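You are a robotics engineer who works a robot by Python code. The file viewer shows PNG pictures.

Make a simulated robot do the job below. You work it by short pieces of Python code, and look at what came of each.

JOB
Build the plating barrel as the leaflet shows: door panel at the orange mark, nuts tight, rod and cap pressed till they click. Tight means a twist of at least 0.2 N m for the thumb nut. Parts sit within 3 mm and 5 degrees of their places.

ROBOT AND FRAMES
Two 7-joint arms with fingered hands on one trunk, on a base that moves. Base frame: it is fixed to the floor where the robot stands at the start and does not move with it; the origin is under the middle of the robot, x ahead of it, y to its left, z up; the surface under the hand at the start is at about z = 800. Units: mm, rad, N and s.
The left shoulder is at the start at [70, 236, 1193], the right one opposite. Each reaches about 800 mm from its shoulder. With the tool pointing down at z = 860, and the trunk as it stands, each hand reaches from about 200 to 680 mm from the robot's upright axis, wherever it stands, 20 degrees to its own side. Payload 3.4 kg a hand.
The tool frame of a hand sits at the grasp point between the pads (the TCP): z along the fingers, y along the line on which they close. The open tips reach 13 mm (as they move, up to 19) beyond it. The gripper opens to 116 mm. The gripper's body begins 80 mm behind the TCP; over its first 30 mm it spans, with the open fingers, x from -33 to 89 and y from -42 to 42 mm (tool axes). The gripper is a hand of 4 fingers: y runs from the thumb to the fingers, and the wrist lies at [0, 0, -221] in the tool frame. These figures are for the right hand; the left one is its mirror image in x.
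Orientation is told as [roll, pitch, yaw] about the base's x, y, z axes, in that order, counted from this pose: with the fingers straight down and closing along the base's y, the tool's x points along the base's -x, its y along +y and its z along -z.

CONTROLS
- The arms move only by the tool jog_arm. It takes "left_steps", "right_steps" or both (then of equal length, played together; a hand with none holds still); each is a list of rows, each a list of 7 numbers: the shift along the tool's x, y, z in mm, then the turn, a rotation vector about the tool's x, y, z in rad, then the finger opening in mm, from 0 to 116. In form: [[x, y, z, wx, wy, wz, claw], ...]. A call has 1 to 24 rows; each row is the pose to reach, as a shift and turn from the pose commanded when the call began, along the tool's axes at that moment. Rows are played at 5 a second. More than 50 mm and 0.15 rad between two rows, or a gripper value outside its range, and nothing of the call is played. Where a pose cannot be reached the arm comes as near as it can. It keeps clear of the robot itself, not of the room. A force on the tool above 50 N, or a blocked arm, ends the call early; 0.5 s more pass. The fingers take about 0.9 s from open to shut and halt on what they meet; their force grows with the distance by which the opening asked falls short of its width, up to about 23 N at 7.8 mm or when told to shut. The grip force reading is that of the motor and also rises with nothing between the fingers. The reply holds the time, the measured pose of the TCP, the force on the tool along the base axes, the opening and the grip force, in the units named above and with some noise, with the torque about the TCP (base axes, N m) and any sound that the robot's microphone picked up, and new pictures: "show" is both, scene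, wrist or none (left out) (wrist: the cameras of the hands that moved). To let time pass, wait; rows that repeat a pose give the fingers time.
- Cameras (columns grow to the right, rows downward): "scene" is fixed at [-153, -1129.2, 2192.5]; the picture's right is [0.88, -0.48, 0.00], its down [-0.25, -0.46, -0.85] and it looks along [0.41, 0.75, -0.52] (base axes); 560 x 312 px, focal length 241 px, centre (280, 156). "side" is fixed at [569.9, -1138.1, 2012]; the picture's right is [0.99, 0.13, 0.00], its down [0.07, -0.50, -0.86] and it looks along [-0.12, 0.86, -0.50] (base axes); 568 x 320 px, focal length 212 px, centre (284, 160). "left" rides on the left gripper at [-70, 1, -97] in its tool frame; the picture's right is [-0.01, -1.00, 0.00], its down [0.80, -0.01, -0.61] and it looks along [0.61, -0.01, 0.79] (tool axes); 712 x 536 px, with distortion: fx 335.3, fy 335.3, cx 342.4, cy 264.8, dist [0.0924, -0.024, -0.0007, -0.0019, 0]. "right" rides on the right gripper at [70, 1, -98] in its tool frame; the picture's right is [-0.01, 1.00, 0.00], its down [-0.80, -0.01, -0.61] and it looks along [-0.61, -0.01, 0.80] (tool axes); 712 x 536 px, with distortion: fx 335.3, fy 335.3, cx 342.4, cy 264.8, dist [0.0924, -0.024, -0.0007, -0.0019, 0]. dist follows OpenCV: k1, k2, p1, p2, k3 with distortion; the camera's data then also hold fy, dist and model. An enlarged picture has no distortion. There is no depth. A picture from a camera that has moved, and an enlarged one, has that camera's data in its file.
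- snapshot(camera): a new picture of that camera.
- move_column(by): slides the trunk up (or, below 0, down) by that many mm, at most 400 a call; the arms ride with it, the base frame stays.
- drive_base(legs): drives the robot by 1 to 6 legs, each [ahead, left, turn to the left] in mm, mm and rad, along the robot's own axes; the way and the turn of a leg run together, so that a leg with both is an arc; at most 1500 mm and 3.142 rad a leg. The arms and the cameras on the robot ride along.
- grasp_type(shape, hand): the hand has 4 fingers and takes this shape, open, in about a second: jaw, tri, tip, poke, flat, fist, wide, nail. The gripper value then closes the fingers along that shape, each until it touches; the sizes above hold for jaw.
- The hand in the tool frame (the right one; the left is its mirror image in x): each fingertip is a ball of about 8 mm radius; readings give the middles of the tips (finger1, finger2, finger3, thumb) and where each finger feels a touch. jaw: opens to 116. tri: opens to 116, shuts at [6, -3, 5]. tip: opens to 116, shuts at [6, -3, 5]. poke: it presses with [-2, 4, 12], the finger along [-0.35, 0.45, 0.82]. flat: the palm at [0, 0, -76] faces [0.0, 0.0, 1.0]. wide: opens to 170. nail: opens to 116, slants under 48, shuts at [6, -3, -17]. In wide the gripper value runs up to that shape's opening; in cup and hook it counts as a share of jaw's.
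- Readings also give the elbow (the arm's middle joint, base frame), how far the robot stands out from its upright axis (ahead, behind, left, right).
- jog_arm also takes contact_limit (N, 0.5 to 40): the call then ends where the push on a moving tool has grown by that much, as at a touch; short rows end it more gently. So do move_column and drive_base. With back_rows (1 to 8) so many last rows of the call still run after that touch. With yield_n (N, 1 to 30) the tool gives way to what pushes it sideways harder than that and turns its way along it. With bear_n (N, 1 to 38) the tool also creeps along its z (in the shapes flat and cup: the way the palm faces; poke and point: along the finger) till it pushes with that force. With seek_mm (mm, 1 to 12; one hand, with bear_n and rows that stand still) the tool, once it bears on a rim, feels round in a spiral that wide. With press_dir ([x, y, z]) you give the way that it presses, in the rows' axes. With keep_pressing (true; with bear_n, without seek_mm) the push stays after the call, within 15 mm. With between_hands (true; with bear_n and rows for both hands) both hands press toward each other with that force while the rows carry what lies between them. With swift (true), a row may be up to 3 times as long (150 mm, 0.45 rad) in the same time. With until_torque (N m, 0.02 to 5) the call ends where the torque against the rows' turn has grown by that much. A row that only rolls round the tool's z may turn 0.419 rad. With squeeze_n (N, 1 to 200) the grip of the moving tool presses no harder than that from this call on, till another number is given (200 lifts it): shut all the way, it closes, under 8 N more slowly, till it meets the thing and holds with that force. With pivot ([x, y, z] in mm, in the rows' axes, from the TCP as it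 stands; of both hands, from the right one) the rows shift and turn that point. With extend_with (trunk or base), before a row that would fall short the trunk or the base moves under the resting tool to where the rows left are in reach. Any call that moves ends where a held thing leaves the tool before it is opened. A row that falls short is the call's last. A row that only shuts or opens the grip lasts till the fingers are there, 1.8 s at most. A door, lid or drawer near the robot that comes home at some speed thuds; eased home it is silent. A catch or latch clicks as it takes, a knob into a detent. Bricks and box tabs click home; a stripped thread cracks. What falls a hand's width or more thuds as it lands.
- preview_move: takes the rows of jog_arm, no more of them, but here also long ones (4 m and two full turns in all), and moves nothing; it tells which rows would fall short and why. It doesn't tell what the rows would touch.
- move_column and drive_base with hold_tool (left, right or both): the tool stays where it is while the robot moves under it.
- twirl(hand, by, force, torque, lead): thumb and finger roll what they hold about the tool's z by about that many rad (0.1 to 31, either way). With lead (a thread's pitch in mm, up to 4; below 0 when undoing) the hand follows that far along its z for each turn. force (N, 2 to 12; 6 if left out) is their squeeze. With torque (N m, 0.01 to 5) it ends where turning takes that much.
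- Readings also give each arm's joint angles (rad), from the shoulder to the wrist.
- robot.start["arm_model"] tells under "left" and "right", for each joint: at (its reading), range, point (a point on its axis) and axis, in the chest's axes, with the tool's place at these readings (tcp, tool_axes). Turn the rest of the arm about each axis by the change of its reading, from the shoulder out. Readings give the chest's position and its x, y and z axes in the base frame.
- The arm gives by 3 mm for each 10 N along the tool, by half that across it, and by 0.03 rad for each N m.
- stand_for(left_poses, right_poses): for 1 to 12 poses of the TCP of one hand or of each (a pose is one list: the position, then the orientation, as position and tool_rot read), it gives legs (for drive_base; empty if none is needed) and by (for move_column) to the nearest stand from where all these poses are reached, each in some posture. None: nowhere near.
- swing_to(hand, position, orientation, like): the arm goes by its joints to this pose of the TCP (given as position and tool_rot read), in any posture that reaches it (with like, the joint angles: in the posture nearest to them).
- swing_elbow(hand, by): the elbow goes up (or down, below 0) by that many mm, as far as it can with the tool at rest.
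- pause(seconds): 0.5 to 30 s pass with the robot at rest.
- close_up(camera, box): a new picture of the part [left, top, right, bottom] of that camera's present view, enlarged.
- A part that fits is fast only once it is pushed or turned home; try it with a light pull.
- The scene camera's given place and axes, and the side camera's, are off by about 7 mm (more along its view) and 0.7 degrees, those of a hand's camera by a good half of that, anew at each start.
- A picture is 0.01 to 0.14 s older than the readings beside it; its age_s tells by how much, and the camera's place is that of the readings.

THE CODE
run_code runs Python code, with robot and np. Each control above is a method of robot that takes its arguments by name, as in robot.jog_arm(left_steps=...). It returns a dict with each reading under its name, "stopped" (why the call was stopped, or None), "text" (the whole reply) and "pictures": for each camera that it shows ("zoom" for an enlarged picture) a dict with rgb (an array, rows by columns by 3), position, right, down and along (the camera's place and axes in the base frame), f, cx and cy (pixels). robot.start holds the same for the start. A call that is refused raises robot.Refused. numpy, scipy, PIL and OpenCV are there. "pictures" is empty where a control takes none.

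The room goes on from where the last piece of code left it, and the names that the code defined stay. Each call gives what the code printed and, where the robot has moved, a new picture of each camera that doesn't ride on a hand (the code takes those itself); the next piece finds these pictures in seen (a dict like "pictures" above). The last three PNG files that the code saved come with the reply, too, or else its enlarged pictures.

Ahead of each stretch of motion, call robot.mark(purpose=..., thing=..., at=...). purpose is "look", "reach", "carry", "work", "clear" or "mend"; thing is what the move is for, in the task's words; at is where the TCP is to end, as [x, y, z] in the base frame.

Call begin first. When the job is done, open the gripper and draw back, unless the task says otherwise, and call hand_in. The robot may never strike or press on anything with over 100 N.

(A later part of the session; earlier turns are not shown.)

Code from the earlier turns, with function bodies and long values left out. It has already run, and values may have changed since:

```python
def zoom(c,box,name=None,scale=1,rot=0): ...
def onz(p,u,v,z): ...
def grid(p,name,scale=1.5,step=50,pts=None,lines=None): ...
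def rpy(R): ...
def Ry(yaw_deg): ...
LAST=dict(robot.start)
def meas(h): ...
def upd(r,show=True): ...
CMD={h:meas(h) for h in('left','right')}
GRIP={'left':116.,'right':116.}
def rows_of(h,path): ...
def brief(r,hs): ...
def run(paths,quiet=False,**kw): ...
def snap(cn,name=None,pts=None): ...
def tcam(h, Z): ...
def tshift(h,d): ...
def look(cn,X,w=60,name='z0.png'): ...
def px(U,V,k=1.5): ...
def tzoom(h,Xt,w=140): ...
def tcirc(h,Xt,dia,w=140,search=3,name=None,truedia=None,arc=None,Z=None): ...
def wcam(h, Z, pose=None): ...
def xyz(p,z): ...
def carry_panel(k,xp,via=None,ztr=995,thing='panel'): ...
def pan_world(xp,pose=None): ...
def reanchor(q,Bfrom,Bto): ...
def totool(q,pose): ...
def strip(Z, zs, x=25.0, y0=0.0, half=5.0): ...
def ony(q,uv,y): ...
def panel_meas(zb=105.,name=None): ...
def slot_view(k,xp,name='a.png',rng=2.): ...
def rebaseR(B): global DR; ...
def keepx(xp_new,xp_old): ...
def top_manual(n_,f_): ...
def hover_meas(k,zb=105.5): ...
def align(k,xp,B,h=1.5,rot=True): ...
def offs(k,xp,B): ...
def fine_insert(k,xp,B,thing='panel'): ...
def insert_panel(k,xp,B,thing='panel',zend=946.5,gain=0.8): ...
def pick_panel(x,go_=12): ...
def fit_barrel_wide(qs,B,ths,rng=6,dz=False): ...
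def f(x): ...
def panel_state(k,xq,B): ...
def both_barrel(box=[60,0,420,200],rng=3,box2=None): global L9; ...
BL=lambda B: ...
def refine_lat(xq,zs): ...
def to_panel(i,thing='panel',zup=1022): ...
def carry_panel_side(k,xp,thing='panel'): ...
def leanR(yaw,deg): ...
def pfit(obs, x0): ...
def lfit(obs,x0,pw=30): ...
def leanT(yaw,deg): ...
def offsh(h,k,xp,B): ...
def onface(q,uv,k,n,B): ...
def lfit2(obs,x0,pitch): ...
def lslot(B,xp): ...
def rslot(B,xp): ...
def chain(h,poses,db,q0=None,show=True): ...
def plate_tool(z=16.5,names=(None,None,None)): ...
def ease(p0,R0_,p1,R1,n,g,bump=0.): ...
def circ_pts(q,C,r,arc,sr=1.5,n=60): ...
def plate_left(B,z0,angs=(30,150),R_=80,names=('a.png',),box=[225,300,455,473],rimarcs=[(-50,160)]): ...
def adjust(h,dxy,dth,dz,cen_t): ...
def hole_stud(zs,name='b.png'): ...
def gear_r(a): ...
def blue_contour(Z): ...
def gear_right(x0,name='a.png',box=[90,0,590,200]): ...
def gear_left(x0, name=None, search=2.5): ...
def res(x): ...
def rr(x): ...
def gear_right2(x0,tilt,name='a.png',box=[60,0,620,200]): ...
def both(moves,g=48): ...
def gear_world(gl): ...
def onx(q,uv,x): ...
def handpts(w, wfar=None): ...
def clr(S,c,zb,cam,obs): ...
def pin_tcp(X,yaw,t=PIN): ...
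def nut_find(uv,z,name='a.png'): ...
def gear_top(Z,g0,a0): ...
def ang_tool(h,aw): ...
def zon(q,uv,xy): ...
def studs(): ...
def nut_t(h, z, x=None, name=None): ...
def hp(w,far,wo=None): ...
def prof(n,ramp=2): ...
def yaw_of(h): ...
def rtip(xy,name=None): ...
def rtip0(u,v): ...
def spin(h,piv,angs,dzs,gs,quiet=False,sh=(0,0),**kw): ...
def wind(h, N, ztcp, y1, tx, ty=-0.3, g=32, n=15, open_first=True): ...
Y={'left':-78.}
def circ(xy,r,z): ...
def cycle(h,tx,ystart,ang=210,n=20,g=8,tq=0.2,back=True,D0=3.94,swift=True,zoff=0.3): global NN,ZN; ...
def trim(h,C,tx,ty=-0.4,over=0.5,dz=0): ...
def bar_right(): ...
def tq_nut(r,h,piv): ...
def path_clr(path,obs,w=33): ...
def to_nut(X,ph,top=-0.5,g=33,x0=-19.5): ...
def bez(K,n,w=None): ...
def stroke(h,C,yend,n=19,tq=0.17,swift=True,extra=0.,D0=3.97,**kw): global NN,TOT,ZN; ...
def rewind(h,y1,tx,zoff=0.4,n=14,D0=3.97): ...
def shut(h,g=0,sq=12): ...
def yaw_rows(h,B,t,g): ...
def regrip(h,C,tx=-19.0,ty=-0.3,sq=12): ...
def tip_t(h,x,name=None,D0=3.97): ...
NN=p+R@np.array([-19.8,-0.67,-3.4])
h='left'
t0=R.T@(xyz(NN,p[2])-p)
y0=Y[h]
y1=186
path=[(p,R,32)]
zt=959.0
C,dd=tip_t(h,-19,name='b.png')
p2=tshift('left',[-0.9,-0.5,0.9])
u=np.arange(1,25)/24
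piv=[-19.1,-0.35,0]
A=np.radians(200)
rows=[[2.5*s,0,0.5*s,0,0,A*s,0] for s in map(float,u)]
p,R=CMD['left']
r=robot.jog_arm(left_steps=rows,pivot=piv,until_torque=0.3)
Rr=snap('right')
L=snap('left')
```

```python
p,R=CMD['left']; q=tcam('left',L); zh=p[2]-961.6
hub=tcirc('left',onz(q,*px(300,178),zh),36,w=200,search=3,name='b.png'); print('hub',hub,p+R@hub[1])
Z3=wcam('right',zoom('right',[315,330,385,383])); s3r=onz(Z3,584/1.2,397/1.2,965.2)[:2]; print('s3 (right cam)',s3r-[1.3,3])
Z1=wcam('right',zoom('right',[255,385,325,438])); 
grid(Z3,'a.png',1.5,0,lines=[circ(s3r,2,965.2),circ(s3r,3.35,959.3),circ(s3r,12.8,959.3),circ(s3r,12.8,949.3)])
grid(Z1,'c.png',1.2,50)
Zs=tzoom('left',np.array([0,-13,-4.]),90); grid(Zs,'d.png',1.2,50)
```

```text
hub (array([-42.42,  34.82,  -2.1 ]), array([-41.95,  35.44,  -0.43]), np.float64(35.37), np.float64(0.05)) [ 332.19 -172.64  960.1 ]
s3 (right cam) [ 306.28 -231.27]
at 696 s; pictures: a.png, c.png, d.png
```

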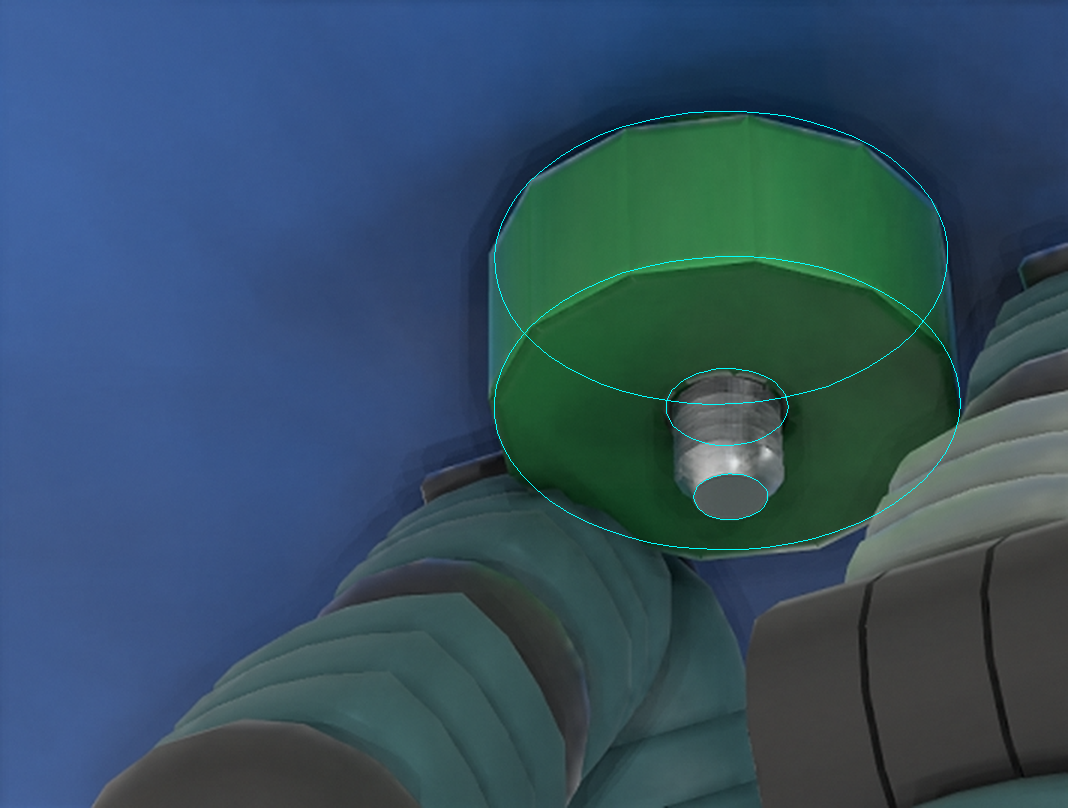

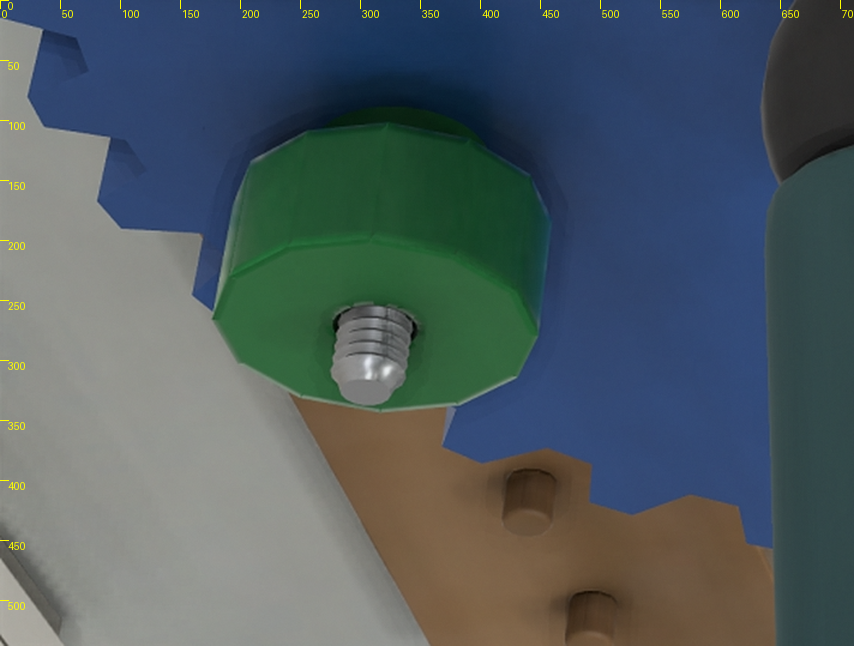

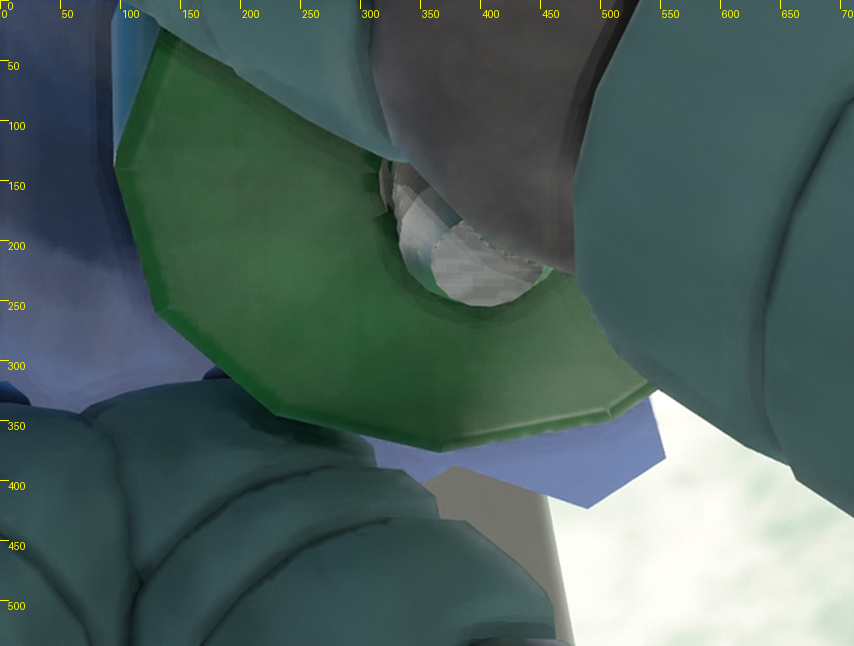

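```python
p,R=CMD['left']; GRIP['left']=0; Y['left']=yaw_of('left')
tp=onz(Zs,*px(487,262,1.2),p[2]-965.2+0.7); NN=p+R@tp; print(tp,NN)
BC=(p+R@hub[1])[:2]; d=NN[:2]-BC; TH=np.degrees(np.arctan2(d[1],d[0]))+90; STUD=studs(); print(BC,TH,np.linalg.norm(d))
barN=[(BC,18,940,961.6),(BC,4.65,940,984.4)]+[(s,13,945,959.5) for s in STUD]+[(s,3,945,965.2) for s in STUD]
t=np.array([-18.8,-0.3,0]); W=p+R@t; y0=Y['left']
K=[[0,*W,y0],[1,W[0],W[1],968,y0],[2,W[0],W[1],978,y0+2],[3,W[0]-2,W[1]-3,982,y0+14],[6,NN[0],NN[1],981,y0+62],[8,NN[0],NN[1],972,y0+90],[10,NN[0],NN[1],961,y0+103],[11,NN[0],NN[1],959,y0+104]]
B=bez(K,11); gs=[0,10,32]+[32]*8
path=[(*pin_tcp(k[:3],k[3],t),g) for k,g in zip(B,gs)]
print(path_clr(path[:2],barN,3),path_clr(path[2:],barN,32))
robot.mark(purpose='mend',thing='thumb nut 3',at=path[-1][0].round().tolist())
r=run({'left':path},swift=True); Y['left']=y0+104
C,dd=tip_t('left',-19,name='b.png'); print(C,dd,r['left_fingertips'])
L=snap('left'); grid(L,'c.png',1.2,50)
```

```text
[ -3.44 -14.71  -5.  ] [ 308.67 -231.33  964.51]
[ 332.19 -172.64] -21.839772294579305 63.23682180098384
[-3.  7.] [12. 13. 13. 12.  9.  5.  3.  3.  3.]
left p [316.5, -247.9, 958.8] rot [-0.06, 0.06, 119.52] F [-0.4, 0.0, -0.2] T [0.02, 0.02, 0.0] w 32.5 gf 0.0 q [0.644, 0.627, -1.269, 2.082, -2.351, 1.653, 1.822]
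  > left joints allow a turn about the tool's z of: [5.236, -1.571]
[-21.21   0.14  -5.83] 3.92 [[-19.4, 23.9, 3.4], [19.2, 23.8, 4.5], [19.1, -24.0, 4.8], [-19.8, -24.0, 4.4]]
at 698 s; pictures: scene, side, b.png, c.png
```

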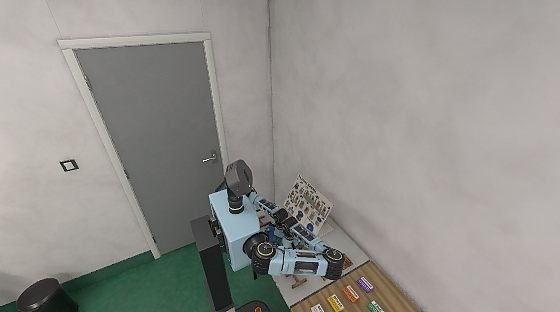

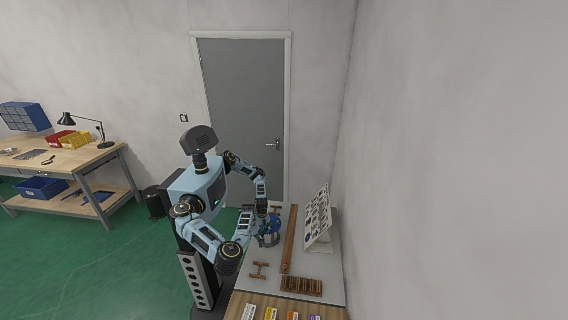

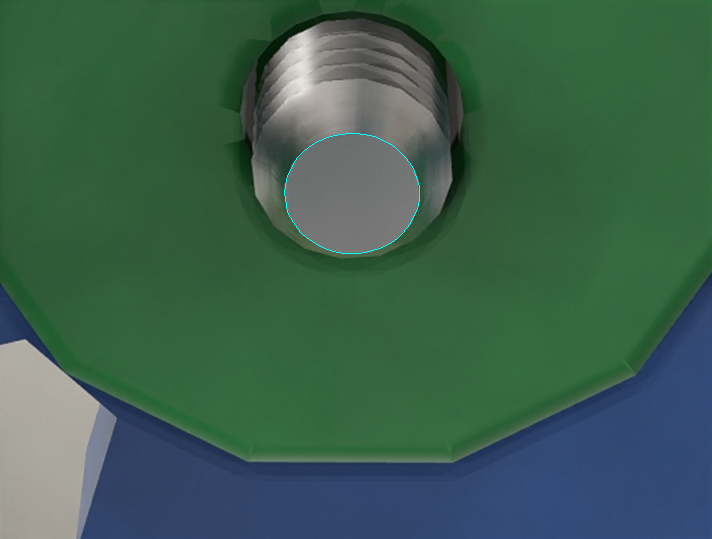

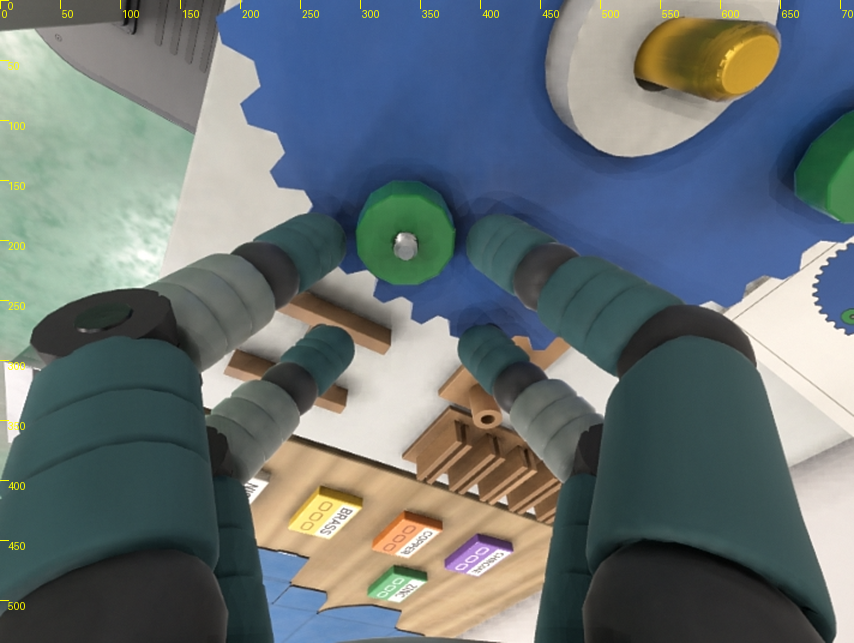

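```python
r=trim('left',C,-18.9,ty=-0.3,over=0.3); C,dd=tip_t('left',-19,name='b.png'); print(C,dd)
if abs(C[0]+18.9)<1.0:
    p,R=CMD['left']; r=run({'left':[(p,R,0)]*4},squeeze_n=17); C,dd=tip_t('left',-19,name='a.png'); print(C,dd)
```

```text
[-17.97   0.22  -5.65] 3.98
left p [314.7, -245.1, 959.8] rot [-0.17, 0.06, 119.52] F [-0.1, 0.2, 1.0] T [0.0, -0.03, 0.01] w 13.5 gf 11.3 q [0.639, 0.637, -1.269, 2.089, -2.353, 1.648, 1.82]
  > left_mean force: [-0.09, -0.17, 0.07]
  > left_touch: [[-18.5, 13.5, 4.1], -, -, [-18.0, -11.9, 4.0]]
  > right_mean force: [0.05, 0.09, -0.05]
  > left joints allow a turn about the tool's z of: [5.236, -1.571]
[-17.7    0.02  -5.9 ] 3.98
at 701 s; pictures: scene, side, b.png, a.png
```

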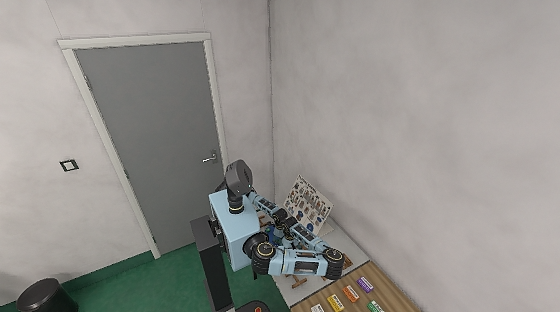

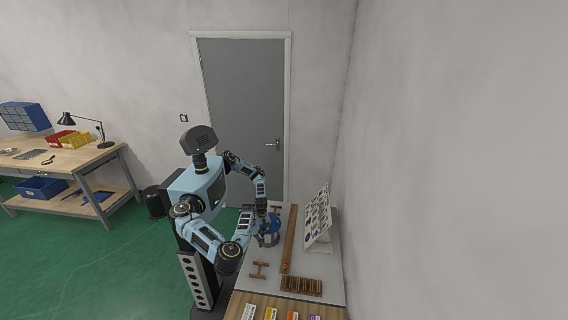

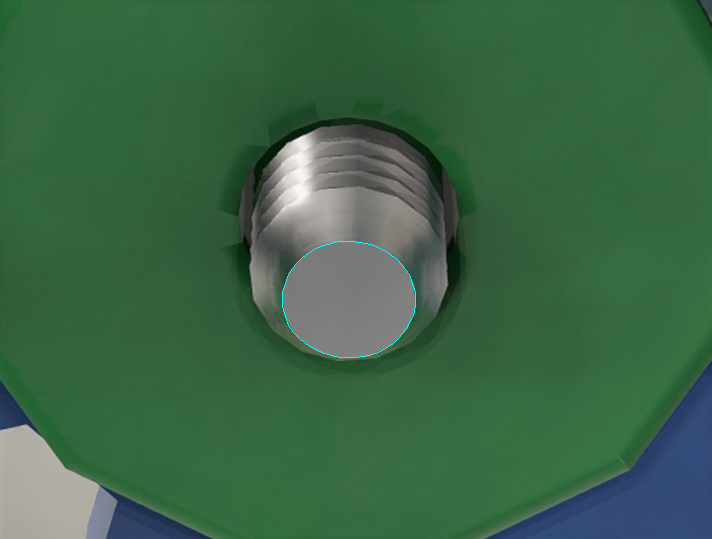

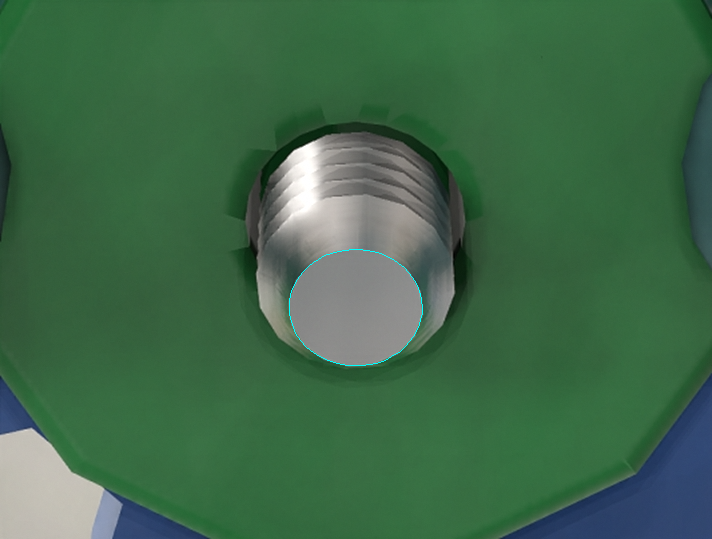

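```python
robot.mark(purpose='work',thing='thumb nut 3',at=pin_tcp(xyz(NN,959),30,t)[0].round().tolist())
def step(C,ang,n,tq,sq):
    u=np.arange(1,n+1)/n; sh=(float(np.clip(C[0]+18.8,-1.5,1.5)),0)
    r=spin('left',[C[0],C[1],0],np.radians(ang)*u,0.1*u,[0]*n,sh=sh,quiet=True,until_torque=tq,squeeze_n=sq)
    T=tq_nut(r,'left',C); C,dd=tip_t('left',C[0],name='a.png'); Y['left']=yaw_of('left')
    print('yaw %.0f T %.2f'%(Y['left'],T),'F',r['left_ft_force'],'gf',r['left_grasp_force'],'C',C,dd,'q1',r['left_joint angles'][0],r['stopped']); return r,C,T,dd
r,C,T,dd=step(C,40,6,0.26,17)
if not r['stopped'] and dd and abs(C[0]+18.8)<1.6 and T<0.12: r,C,T,dd=step(C,35,6,0.22,17)
grid(zoom('right',[325,330,395,383]),'c.png',1.2,50)
```

```text
yaw 80 T -0.02 F [0.1, 1.1, 0.8] gf 0.1 C [-18.2  -0.6  -6.3] None q1 0.749 None
at 703 s; pictures: scene, side, c.png
```

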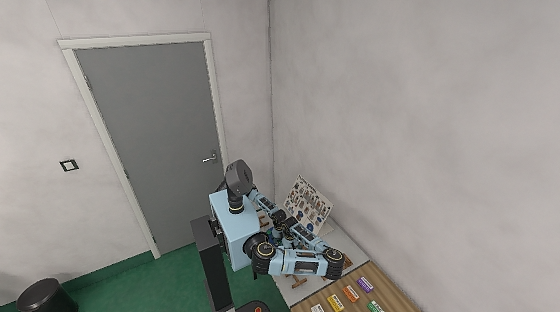

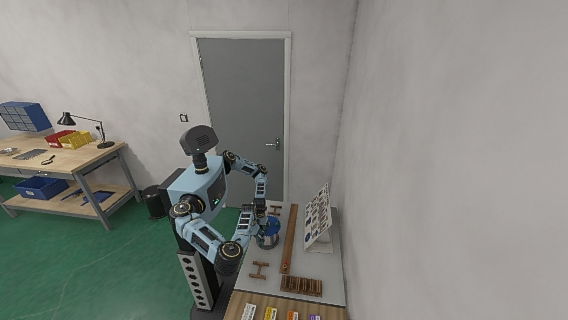

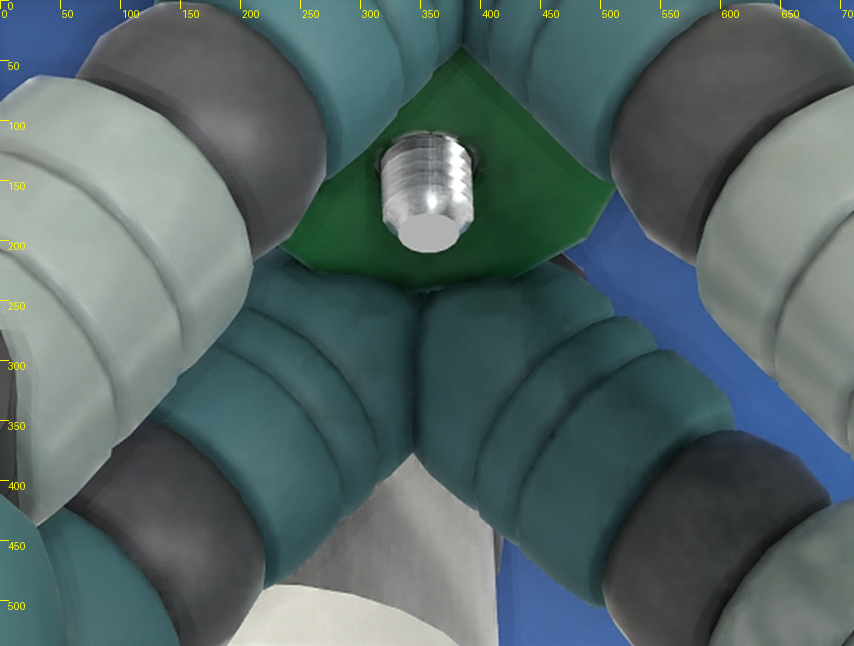

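```python
print(LAST['text'])
Rr=snap('right'); grid(Rr,'b.png',1.5,50)
L=snap('left'); grid(L,'a.png',1.5,50)
Zs=tzoom('left',np.array([0,0,-4.]),150); grid(Zs,'c.png',1.2,50)
```

```text
time: 703.1
left_position: [305.7, -248.1, 958.8]
left_tool_rot: [0.001, 0.0, 1.391]
left_ft_force: [0.1, 1.1, 0.8]
left_wrist_torque: [0.03, -0.02, -0.02]
left_gripper_width: 7.5
left_grasp_force: 0.1
left_shape: tip
left_fingertips: [[-18.5, 4.3, 0.3], [19.4, 5.3, 5.2], [18.9, -5.5, 3.9], [-18.8, -9.2, 1.1]]
left_joint angles: [0.749, 0.656, -1.4, 2.115, -2.299, 1.593, 1.215]
left_elbow: [229.8, 48.3, 1195.6]
right_position: [293.4, -394.9, 1041.2]
right_tool_rot: [-0.016, -0.011, 1.398]
right_ft_force: [-0.3, -0.3, -0.2]
right_wrist_torque: [0.01, 0.03, 0.01]
right_gripper_width: 96.6
right_grasp_force: 0.1
right_shape: tip
right_fingertips: [[18.6, 56.3, 4.7], [-19.0, 56.5, 4.6], [-19.4, -55.7, 5.3], [18.9, -56.7, 4.7]]
right_joint angles: [1.407, 0.578, -1.789, 2.26, -1.897, 1.422, 1.894]
right_elbow: [303.9, -696.4, 1315.0]
left joints allow a turn about the tool's z of: [4.538, -2.269]
trunk travel left (down, up): [-869.0, 71.0]
robot x, y, heading: [-5.8, -332.9, 0.005]
stands out: [379.0, 263.0, 445.0, 426.0]
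chest position: [-1.0, -332.1, 1361.1]
chest axes: [[1.0, -0.0019, -0.0024], [0.0019, 1.0, -0.0002], [0.0024, 0.0002, 1.0]]
at 703 s; pictures: b.png, a.png, c.png
```

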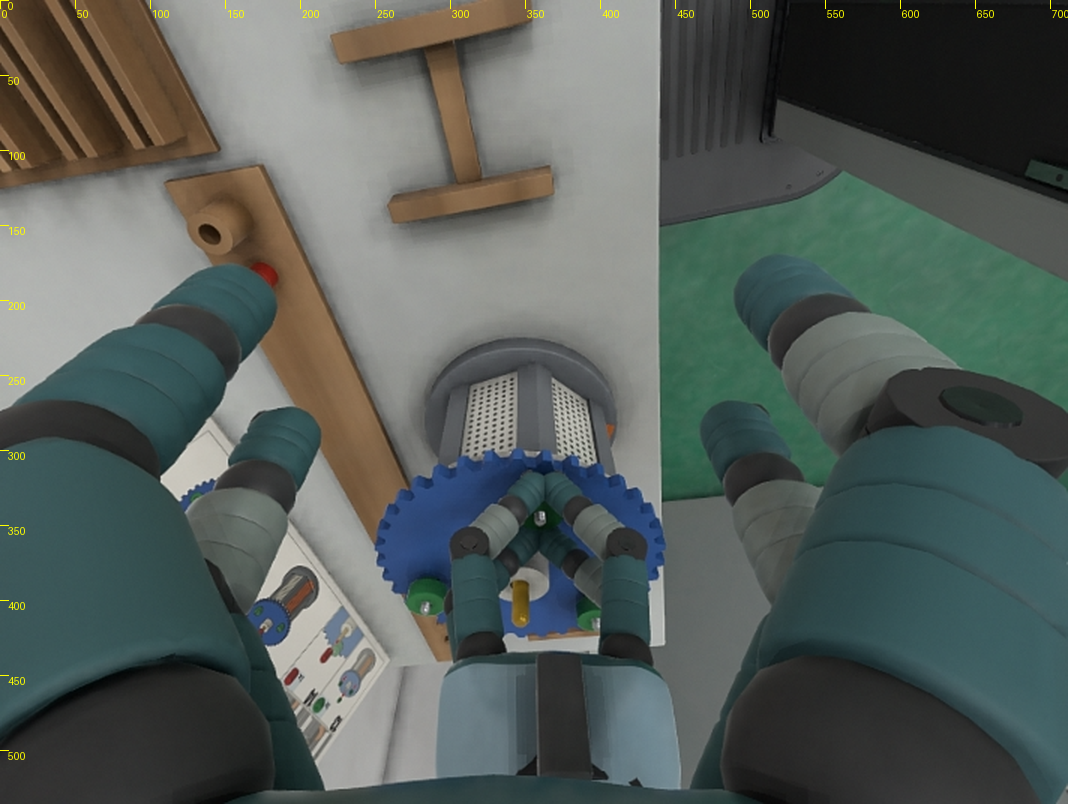

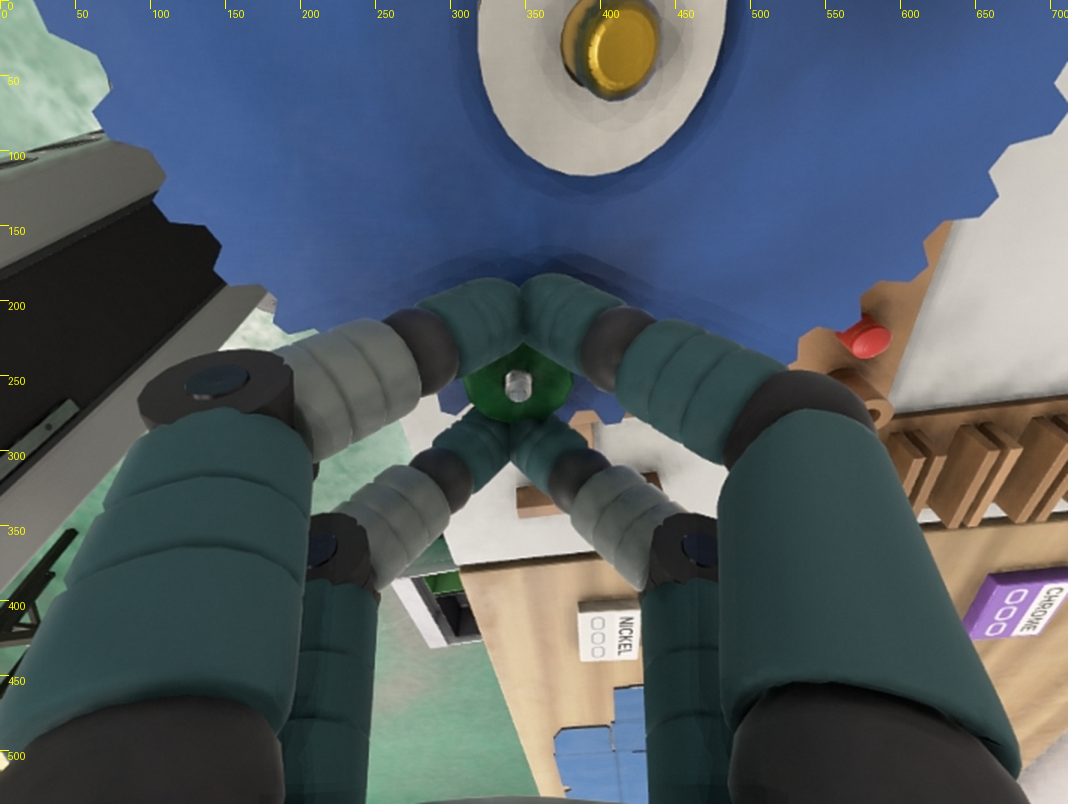

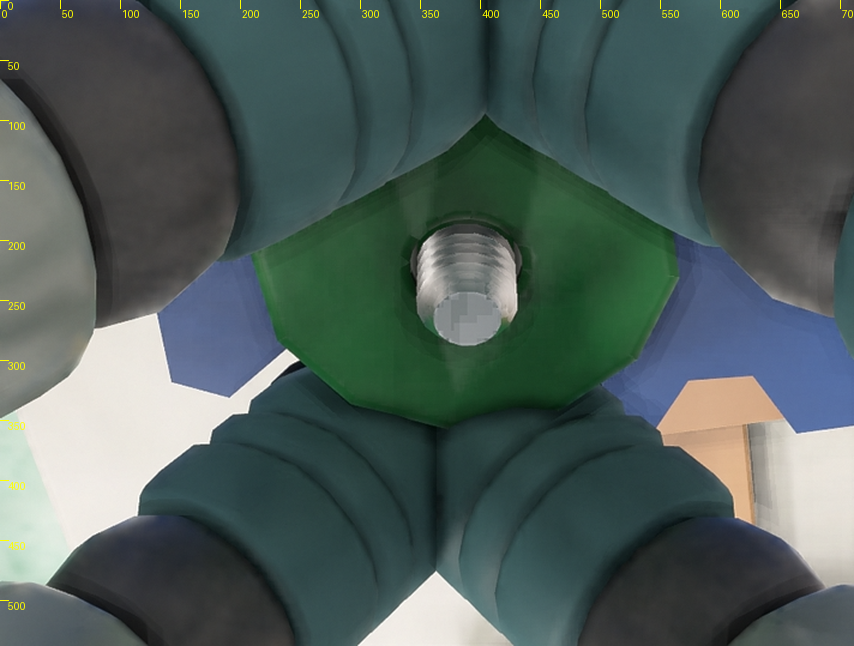

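```python
p,R=meas('left'); q=tcam('left',L); zh=p[2]-961.6+0.8
tp=onz(Zs,*px(467,319,1.2),zh-3.6); NN=p+R@tp; print(tp,NN)
hub=tcirc('left',onz(q,*px(600,20),zh),36,w=260,search=4,name='b.png',arc=(-75,75)); print('hub',hub,p+R@hub[0])
BC=(p+R@hub[0])[:2]; d=NN[:2]-BC; TH=np.degrees(np.arctan2(d[1],d[0]))+90; print(BC,TH,np.linalg.norm(d))
def dirv(a): return np.array([np.cos(np.radians(a)),np.sin(np.radians(a))])
Sx=NN[:2]+37*dirv(56); Bx=Sx+63.5*dirv(TH+90+3.5); HP=Bx+72*dirv(TH+90+3.5); print(Sx,Bx,HP)
chain('left',[(xyz(Sx,959),Ry(66)),(xyz(Sx,1005),Ry(55)),(xyz(HP,1005),Ry(-10)),(xyz(HP,958),Ry(-17))],np.zeros(3))
tR=np.array([-18.8,0,0]); chain('right',[pin_tcp(xyz(Sx,z),y,tR) for z,y in ((1000,95),(960,95),(960,50),(960,0),(960,-30))],np.zeros(3));
```

```text
[-1.52 -2.38 -5.6 ] [ 308.32 -247.03  964.4 ]
hub (array([-64.06, -13.37,  -2.  ]), array([-64.04, -13.41,  -1.72]), np.float64(35.89), np.float64(0.04)) [ 330.31 -187.47  960.79]
[ 330.31 -187.47] -20.268914047971464 63.49356769193123
[ 329.01 -216.36] [ 347.33 -155.56] [368.1  -86.62]
left [ 329. -216.  959.] yaw 66 err 0.0 0.000 margin 0.41 j4 [ 0.97  0.77 -1.57  2.11 -2.16  1.44  0.96] elbow [ 245.   75. 1239.]
left [ 329. -216. 1005.] yaw 55 err 0.0 0.000 margin 0.31 j4 [ 1.19  0.79 -1.65  2.2  -2.    1.45  0.83] elbow [ 262.   80. 1279.]
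left [ 368.  -87. 1005.] yaw 350 err 0.0 0.000 margin 0.36 j4 [ 1.26  1.19 -1.69  2.15 -1.9   1.3  -0.73] elbow [ 188.  148. 1319.]
left [368. -87. 958.] yaw 343 err 0.0 0.000 margin 0.46 j4 [ 1.13  1.13 -1.68  2.06 -1.99  1.22 -0.85] elbow [ 194.  141. 1298.]
right [ 331. -235. 1000.] yaw 95 err 0.0 0.000 margin 0.37 j2 [ 1.32 -0.03 -1.78  1.59 -1.83  1.38  1.58] elbow [ 329. -530. 1290.]
right [ 331. -235.  960.] yaw 95 err 0.0 0.000 margin 0.36 j2 [ 1.22 -0.04 -1.8   1.51 -1.92  1.34  1.55] elbow [ 320. -527. 1263.]
right [ 317. -231.  960.] yaw 50 err 0.0 0.000 margin 0.36 j2 [ 1.14 -0.04 -1.75  1.54 -2.    1.41  2.35] elbow [ 312. -527. 1244.]
right [ 310. -216.  960.] yaw 0 err 0.0 0.001 margin 0.00 j7 [ 0.72 -0.1  -1.37  1.5  -2.45  1.72  3.  ] elbow [ 248. -512. 1162.]
right [ 313. -207.  960.] yaw 330 err 25.5 0.242 margin 0.00 j5 [ 0.34 -0.28 -1.03  1.46 -2.86  1.86  3.  ] elbow [ 166. -469. 1125.]
at 703 s; pictures: b.png
```

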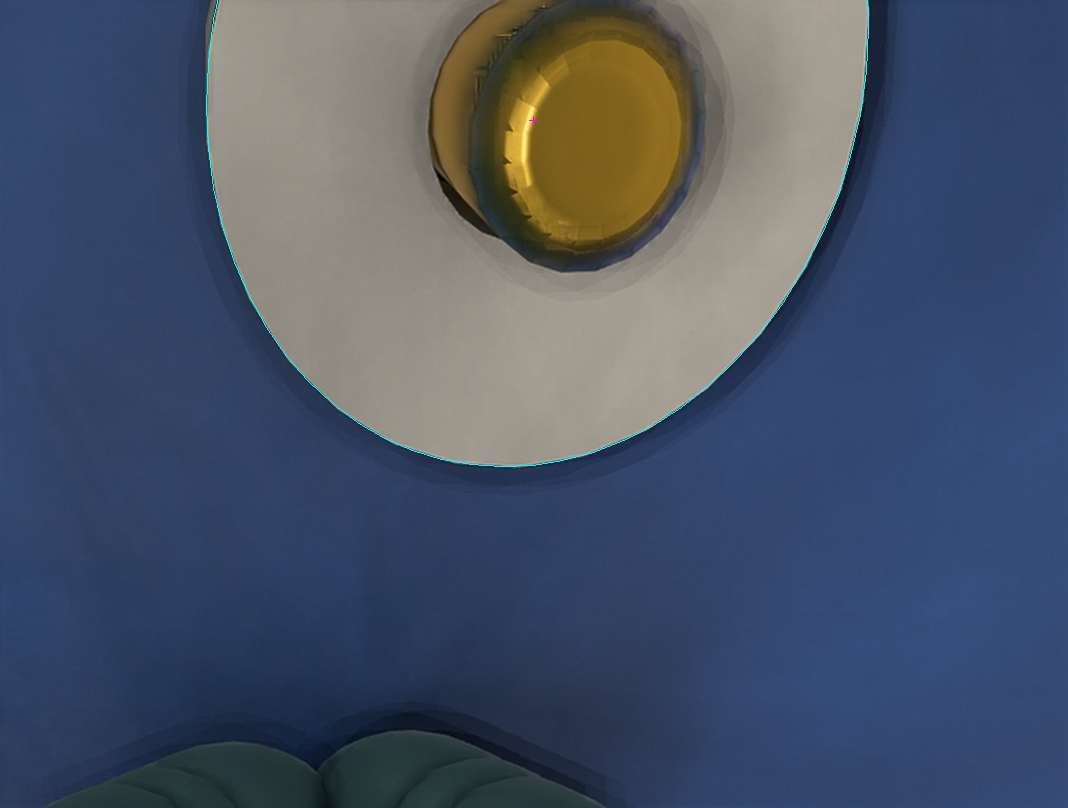

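```python
p,R=CMD['left']; y0=yaw_of('left'); D=xyz(35*dirv(59),0)
robot.mark(purpose='mend',thing='barrel',at=(p+D).round().tolist())
path=[(p+D*s,Ry(y0+(66-y0)*min(1,s*2)),0) for s in prof(9,1)]
r=run({'left':path},contact_limit=8); Y['left']=66
L=snap('left'); grid(L,'a.png',1.2,50); Rr=snap('right'); grid(Rr,'b.png',1.2,50)
```

```text
left p [306.9, -245.2, 959.3] rot [0.0, 0.23, 77.46] F [1.4, 0.8, 0.7] T [-0.01, 0.03, -0.05] w 0.9 gf 17.0 q [0.756, 0.667, -1.403, 2.117, -2.295, 1.583, 1.171]
  > left joints allow a turn about the tool's z of: [4.538, -2.269]
  > stopped in row 3 (left hand): the held thing left the tool; the commanded pose is now the measured one
STOPPED stopped in row 3 (left hand): the held thing left the tool; the commanded pose is now the measured one
at 704 s; pictures: scene, side, a.png, b.png
```

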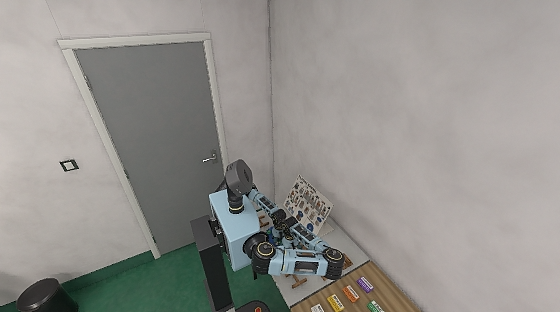

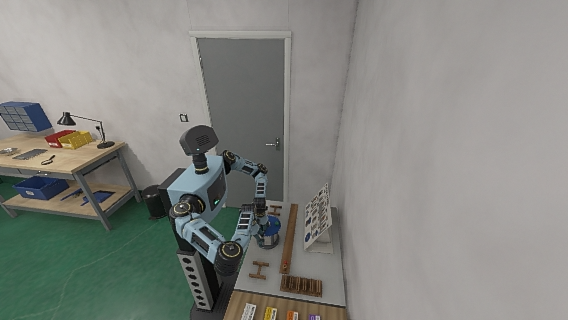

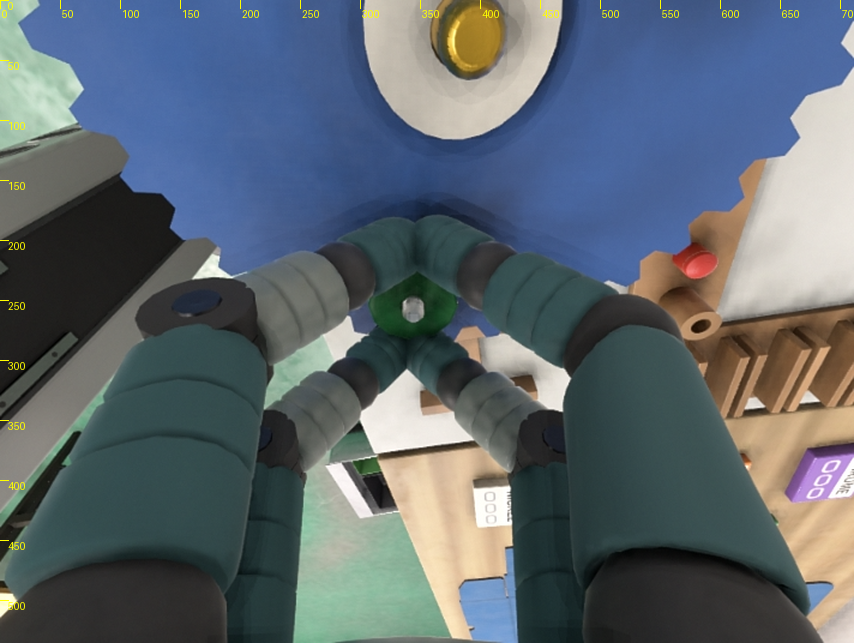

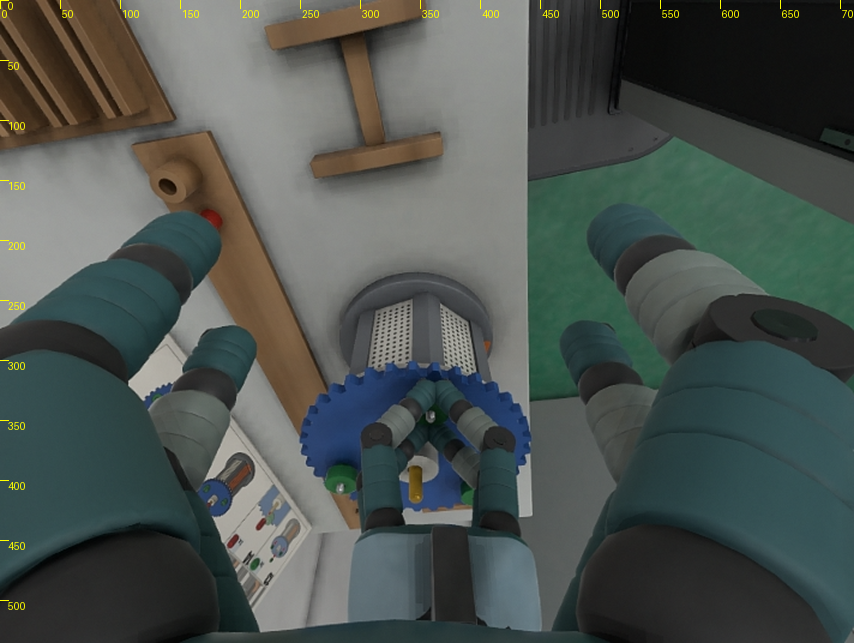

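```python
p1,R1=CMD['left']; y0=yaw_of('left'); D2=p+D-p1; D2[2]=0
path=[(p1+D2*s,Ry(y0+(66-y0)*min(1,s*2)),0) for s in prof(8,1)]
r=run({'left':path},contact_limit=8); Y['left']=yaw_of('left')
L=snap('left'); grid(L,'a.png',1.2,50); Rr=snap('right'); grid(Rr,'b.png',1.2,50)
Zs=tzoom('left',np.array([0,0,-4.]),150); grid(Zs,'c.png',1.2,50)
```

```text
left p [320.8, -222.8, 960.1] rot [0.0, -0.06, 66.12] F [-0.7, -3.8, 0.6] T [-0.02, 0.02, -0.01] w 0.9 gf 17.0 q [0.798, 0.745, -1.412, 2.112, -2.246, 1.531, 0.92]
  > left joints allow a turn about the tool's z of: [4.189, -2.618]
at 706 s; pictures: scene, side, a.png, b.png, c.png
```

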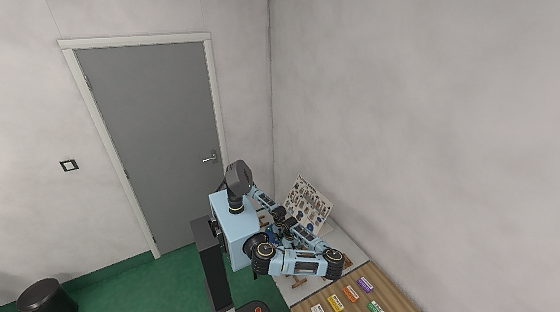

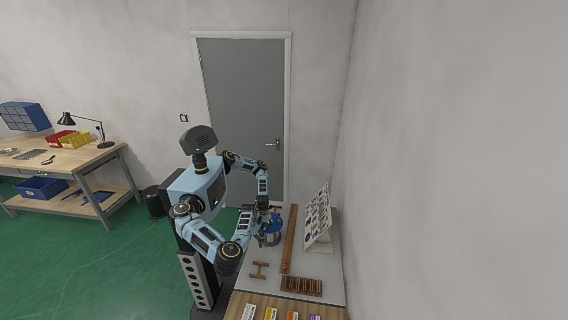

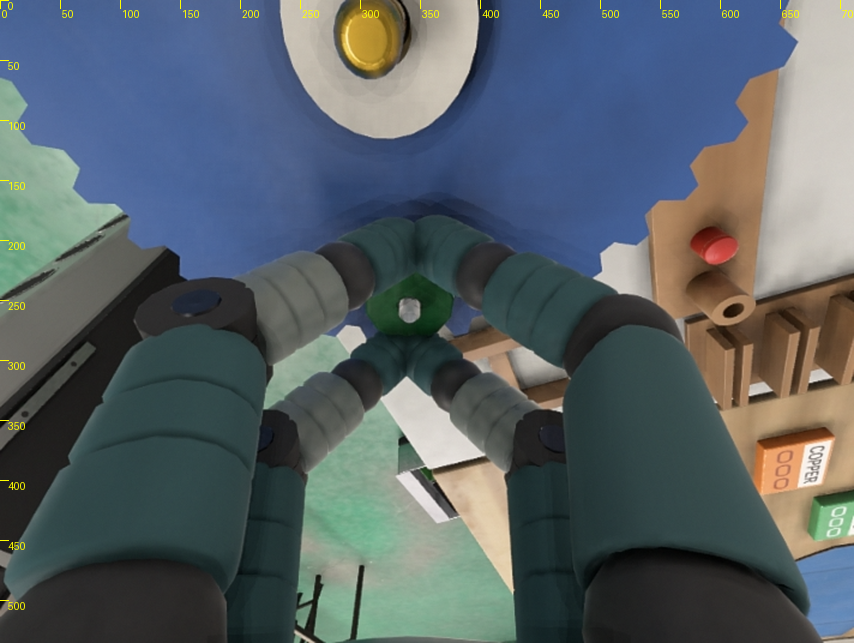

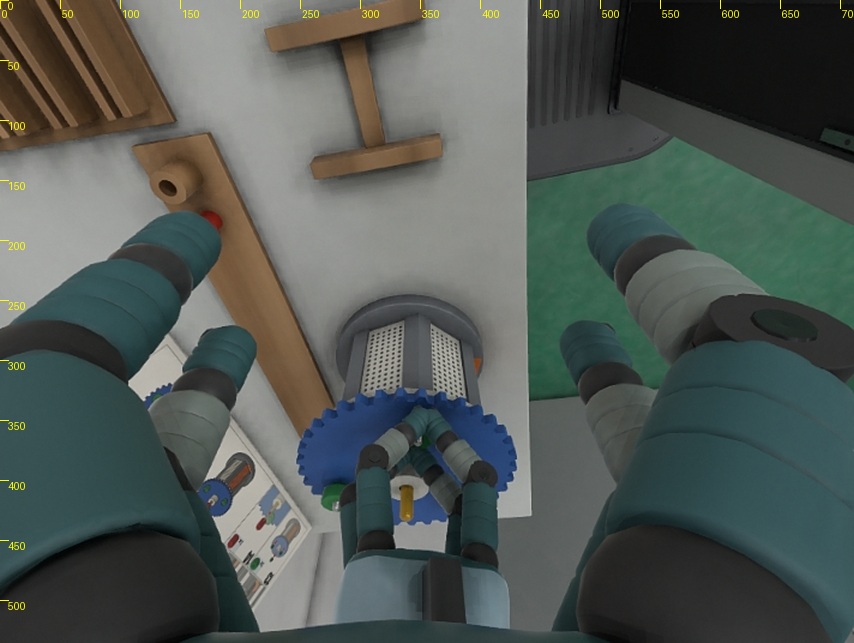

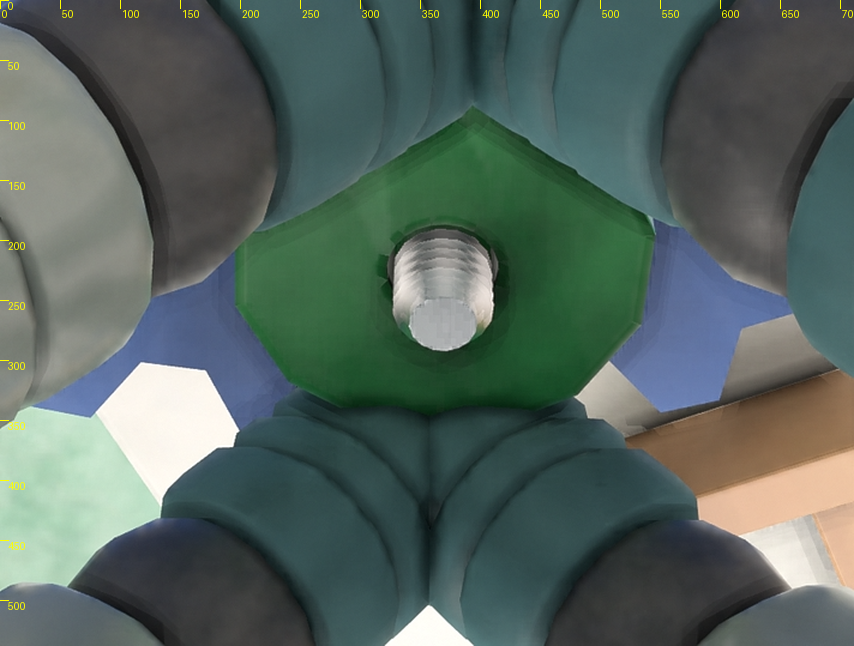

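```python
p,R=meas('left'); q=tcam('left',L); zh=p[2]-961.6
tp=onz(Zs,*px(443,324,1.2),zh-3.6); NN=p+R@tp
hub=tcirc('left',onz(q,*px(378,15,1.2),zh),36,w=260,search=4,name='b.png',arc=(-75,75)); BC=(p+R@hub[0])[:2]; d=NN[:2]-BC; TH=np.degrees(np.arctan2(d[1],d[0]))+90; STUD=studs(); print(hub,NN,BC,TH,np.linalg.norm(d))
barN=[(BC,18,940,961.6),(BC,4.65,940,984.4)]+[(s,13,945,959.5) for s in STUD]+[(s,3,945,965.2) for s in STUD]
HP=BC+72*dirv(TH+90); yH=TH; p0=CMD['left'][0]
def hand_world(h,p,R,w):
    S=handpts(w); sg=-1 if h=='left' else 1
    T=np.c_[sg*(19+S[:,0]),S[:,1],4.5-S[:,2]]; 
    ex=np.array([[0,0,-z,48] for z in (175,200,225)],float)
    return np.r_[np.c_[p+T@R.T,S[:,3]],np.c_[p+ex[:,:3]@R.T,ex[:,3]]]
def hh(a,b): return (np.linalg.norm(a[:,None,:3]-b[None,:,:3],axis=2)-a[:,None,3]-b[None,:,3]).min()
def ho(a,obs):
    out=[]
    for (o,r_,z0,z1) in obs:
        dr=np.linalg.norm(a[:,:2]-o,axis=1)-r_; dz=np.maximum(z0-a[:,2],a[:,2]-z1); out.append((np.where((dr>0)&(dz>0),np.hypot(dr,dz),np.maximum(dr,dz))-a[:,3]).min())
    return min(out)
KL=[[0,*p0,66],[1,p[0],p[1]-1,970,66],[2,p[0],p[1]-1,987,64],[3.2,p[0]+4,p[1]+14,1008,54],[5.5,BC[0]+4,BC[1],1012,34],[8,HP[0]-2,HP[1]-10,1000,11],[10,*HP,974,-8],[12,*HP,963,yH]]
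BLp=bez(KL,12); pathL=[(k[:3],Ry(k[3]),0) for k in BLp]
pr,Rr_=CMD['right']; tR=np.array([-18.8,0,0]); Wr=pr+Rr_@tR; print(np.degrees(rpy(Rr_)))
KR=[[0,*Wr,80],[2,*Wr,80],[6,Wr[0]+8,Wr[1]+60,1032,92],[10,NN[0]-1,NN[1]-12,1005,116],[12,NN[0],NN[1],990,122]]
BRp=bez(KR,12); pathR=[(*pin_tcp(k[:3],k[3],tR),g) for k,g in zip(BRp,np.interp(np.arange(1,13),[2,8],[96,32]))]
for a,b in zip(pathL,pathR):
    A_=hand_world('left',a[0],a[1],0); B_=hand_world('right',b[0],b[1],b[2]); print(round(hh(A_,B_)),round(ho(A_,barN)),round(ho(B_,barN)),end=' | ')
A_=hand_world('left',xyz(HP,958),Ry(yH),0); print()
for y in (122,100,75,50,25): B_=hand_world('right',*pin_tcp(xyz(NN,959.5),y,tR),32); print(y,round(hh(A_,B_)),round(ho(B_,barN[:2])))
print(robot.preview_move(left_steps=rows_of('left',pathL+[(xyz(HP,958),Ry(yH),0)]*5),right_steps=rows_of('right',pathR+[(*pin_tcp(xyz(NN,959.5),y,tR),32) for y in (122,100,75,50,25)]))['text'].split('\n')[:2])
```

```text
(array([-64.2 ,   4.85,  -1.5 ]), array([-64.2 ,   4.86,  -1.38]), np.float64(35.95), np.float64(0.04)) [ 322.01 -222.5   965.2 ] [ 342.35 -162.13] -18.623518916542665 63.70254927351675
[-0.92 -0.63 79.98]
62 0 162 | 56 15 162 | 62 25 155 | 69 15 138 | 77 16 117 | 84 14 97 | 92 20 77 | 88 34 57 | 74 30 41 | 58 23 31 | 46 22 26 | 38 23 20 | 
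122 33 19
100 51 30
75 50 40
50 53 33
25 36 21
['every row is in reach', 'left fingertips at the last pose, as now bent (base frame): [[383.0, -98.0, 956.0], [347.0, -86.0, 955.0], [345.0, -92.0, 955.0], [380.0, -108.0, 956.0]]']
at 706 s; pictures: scene, side, b.png
```

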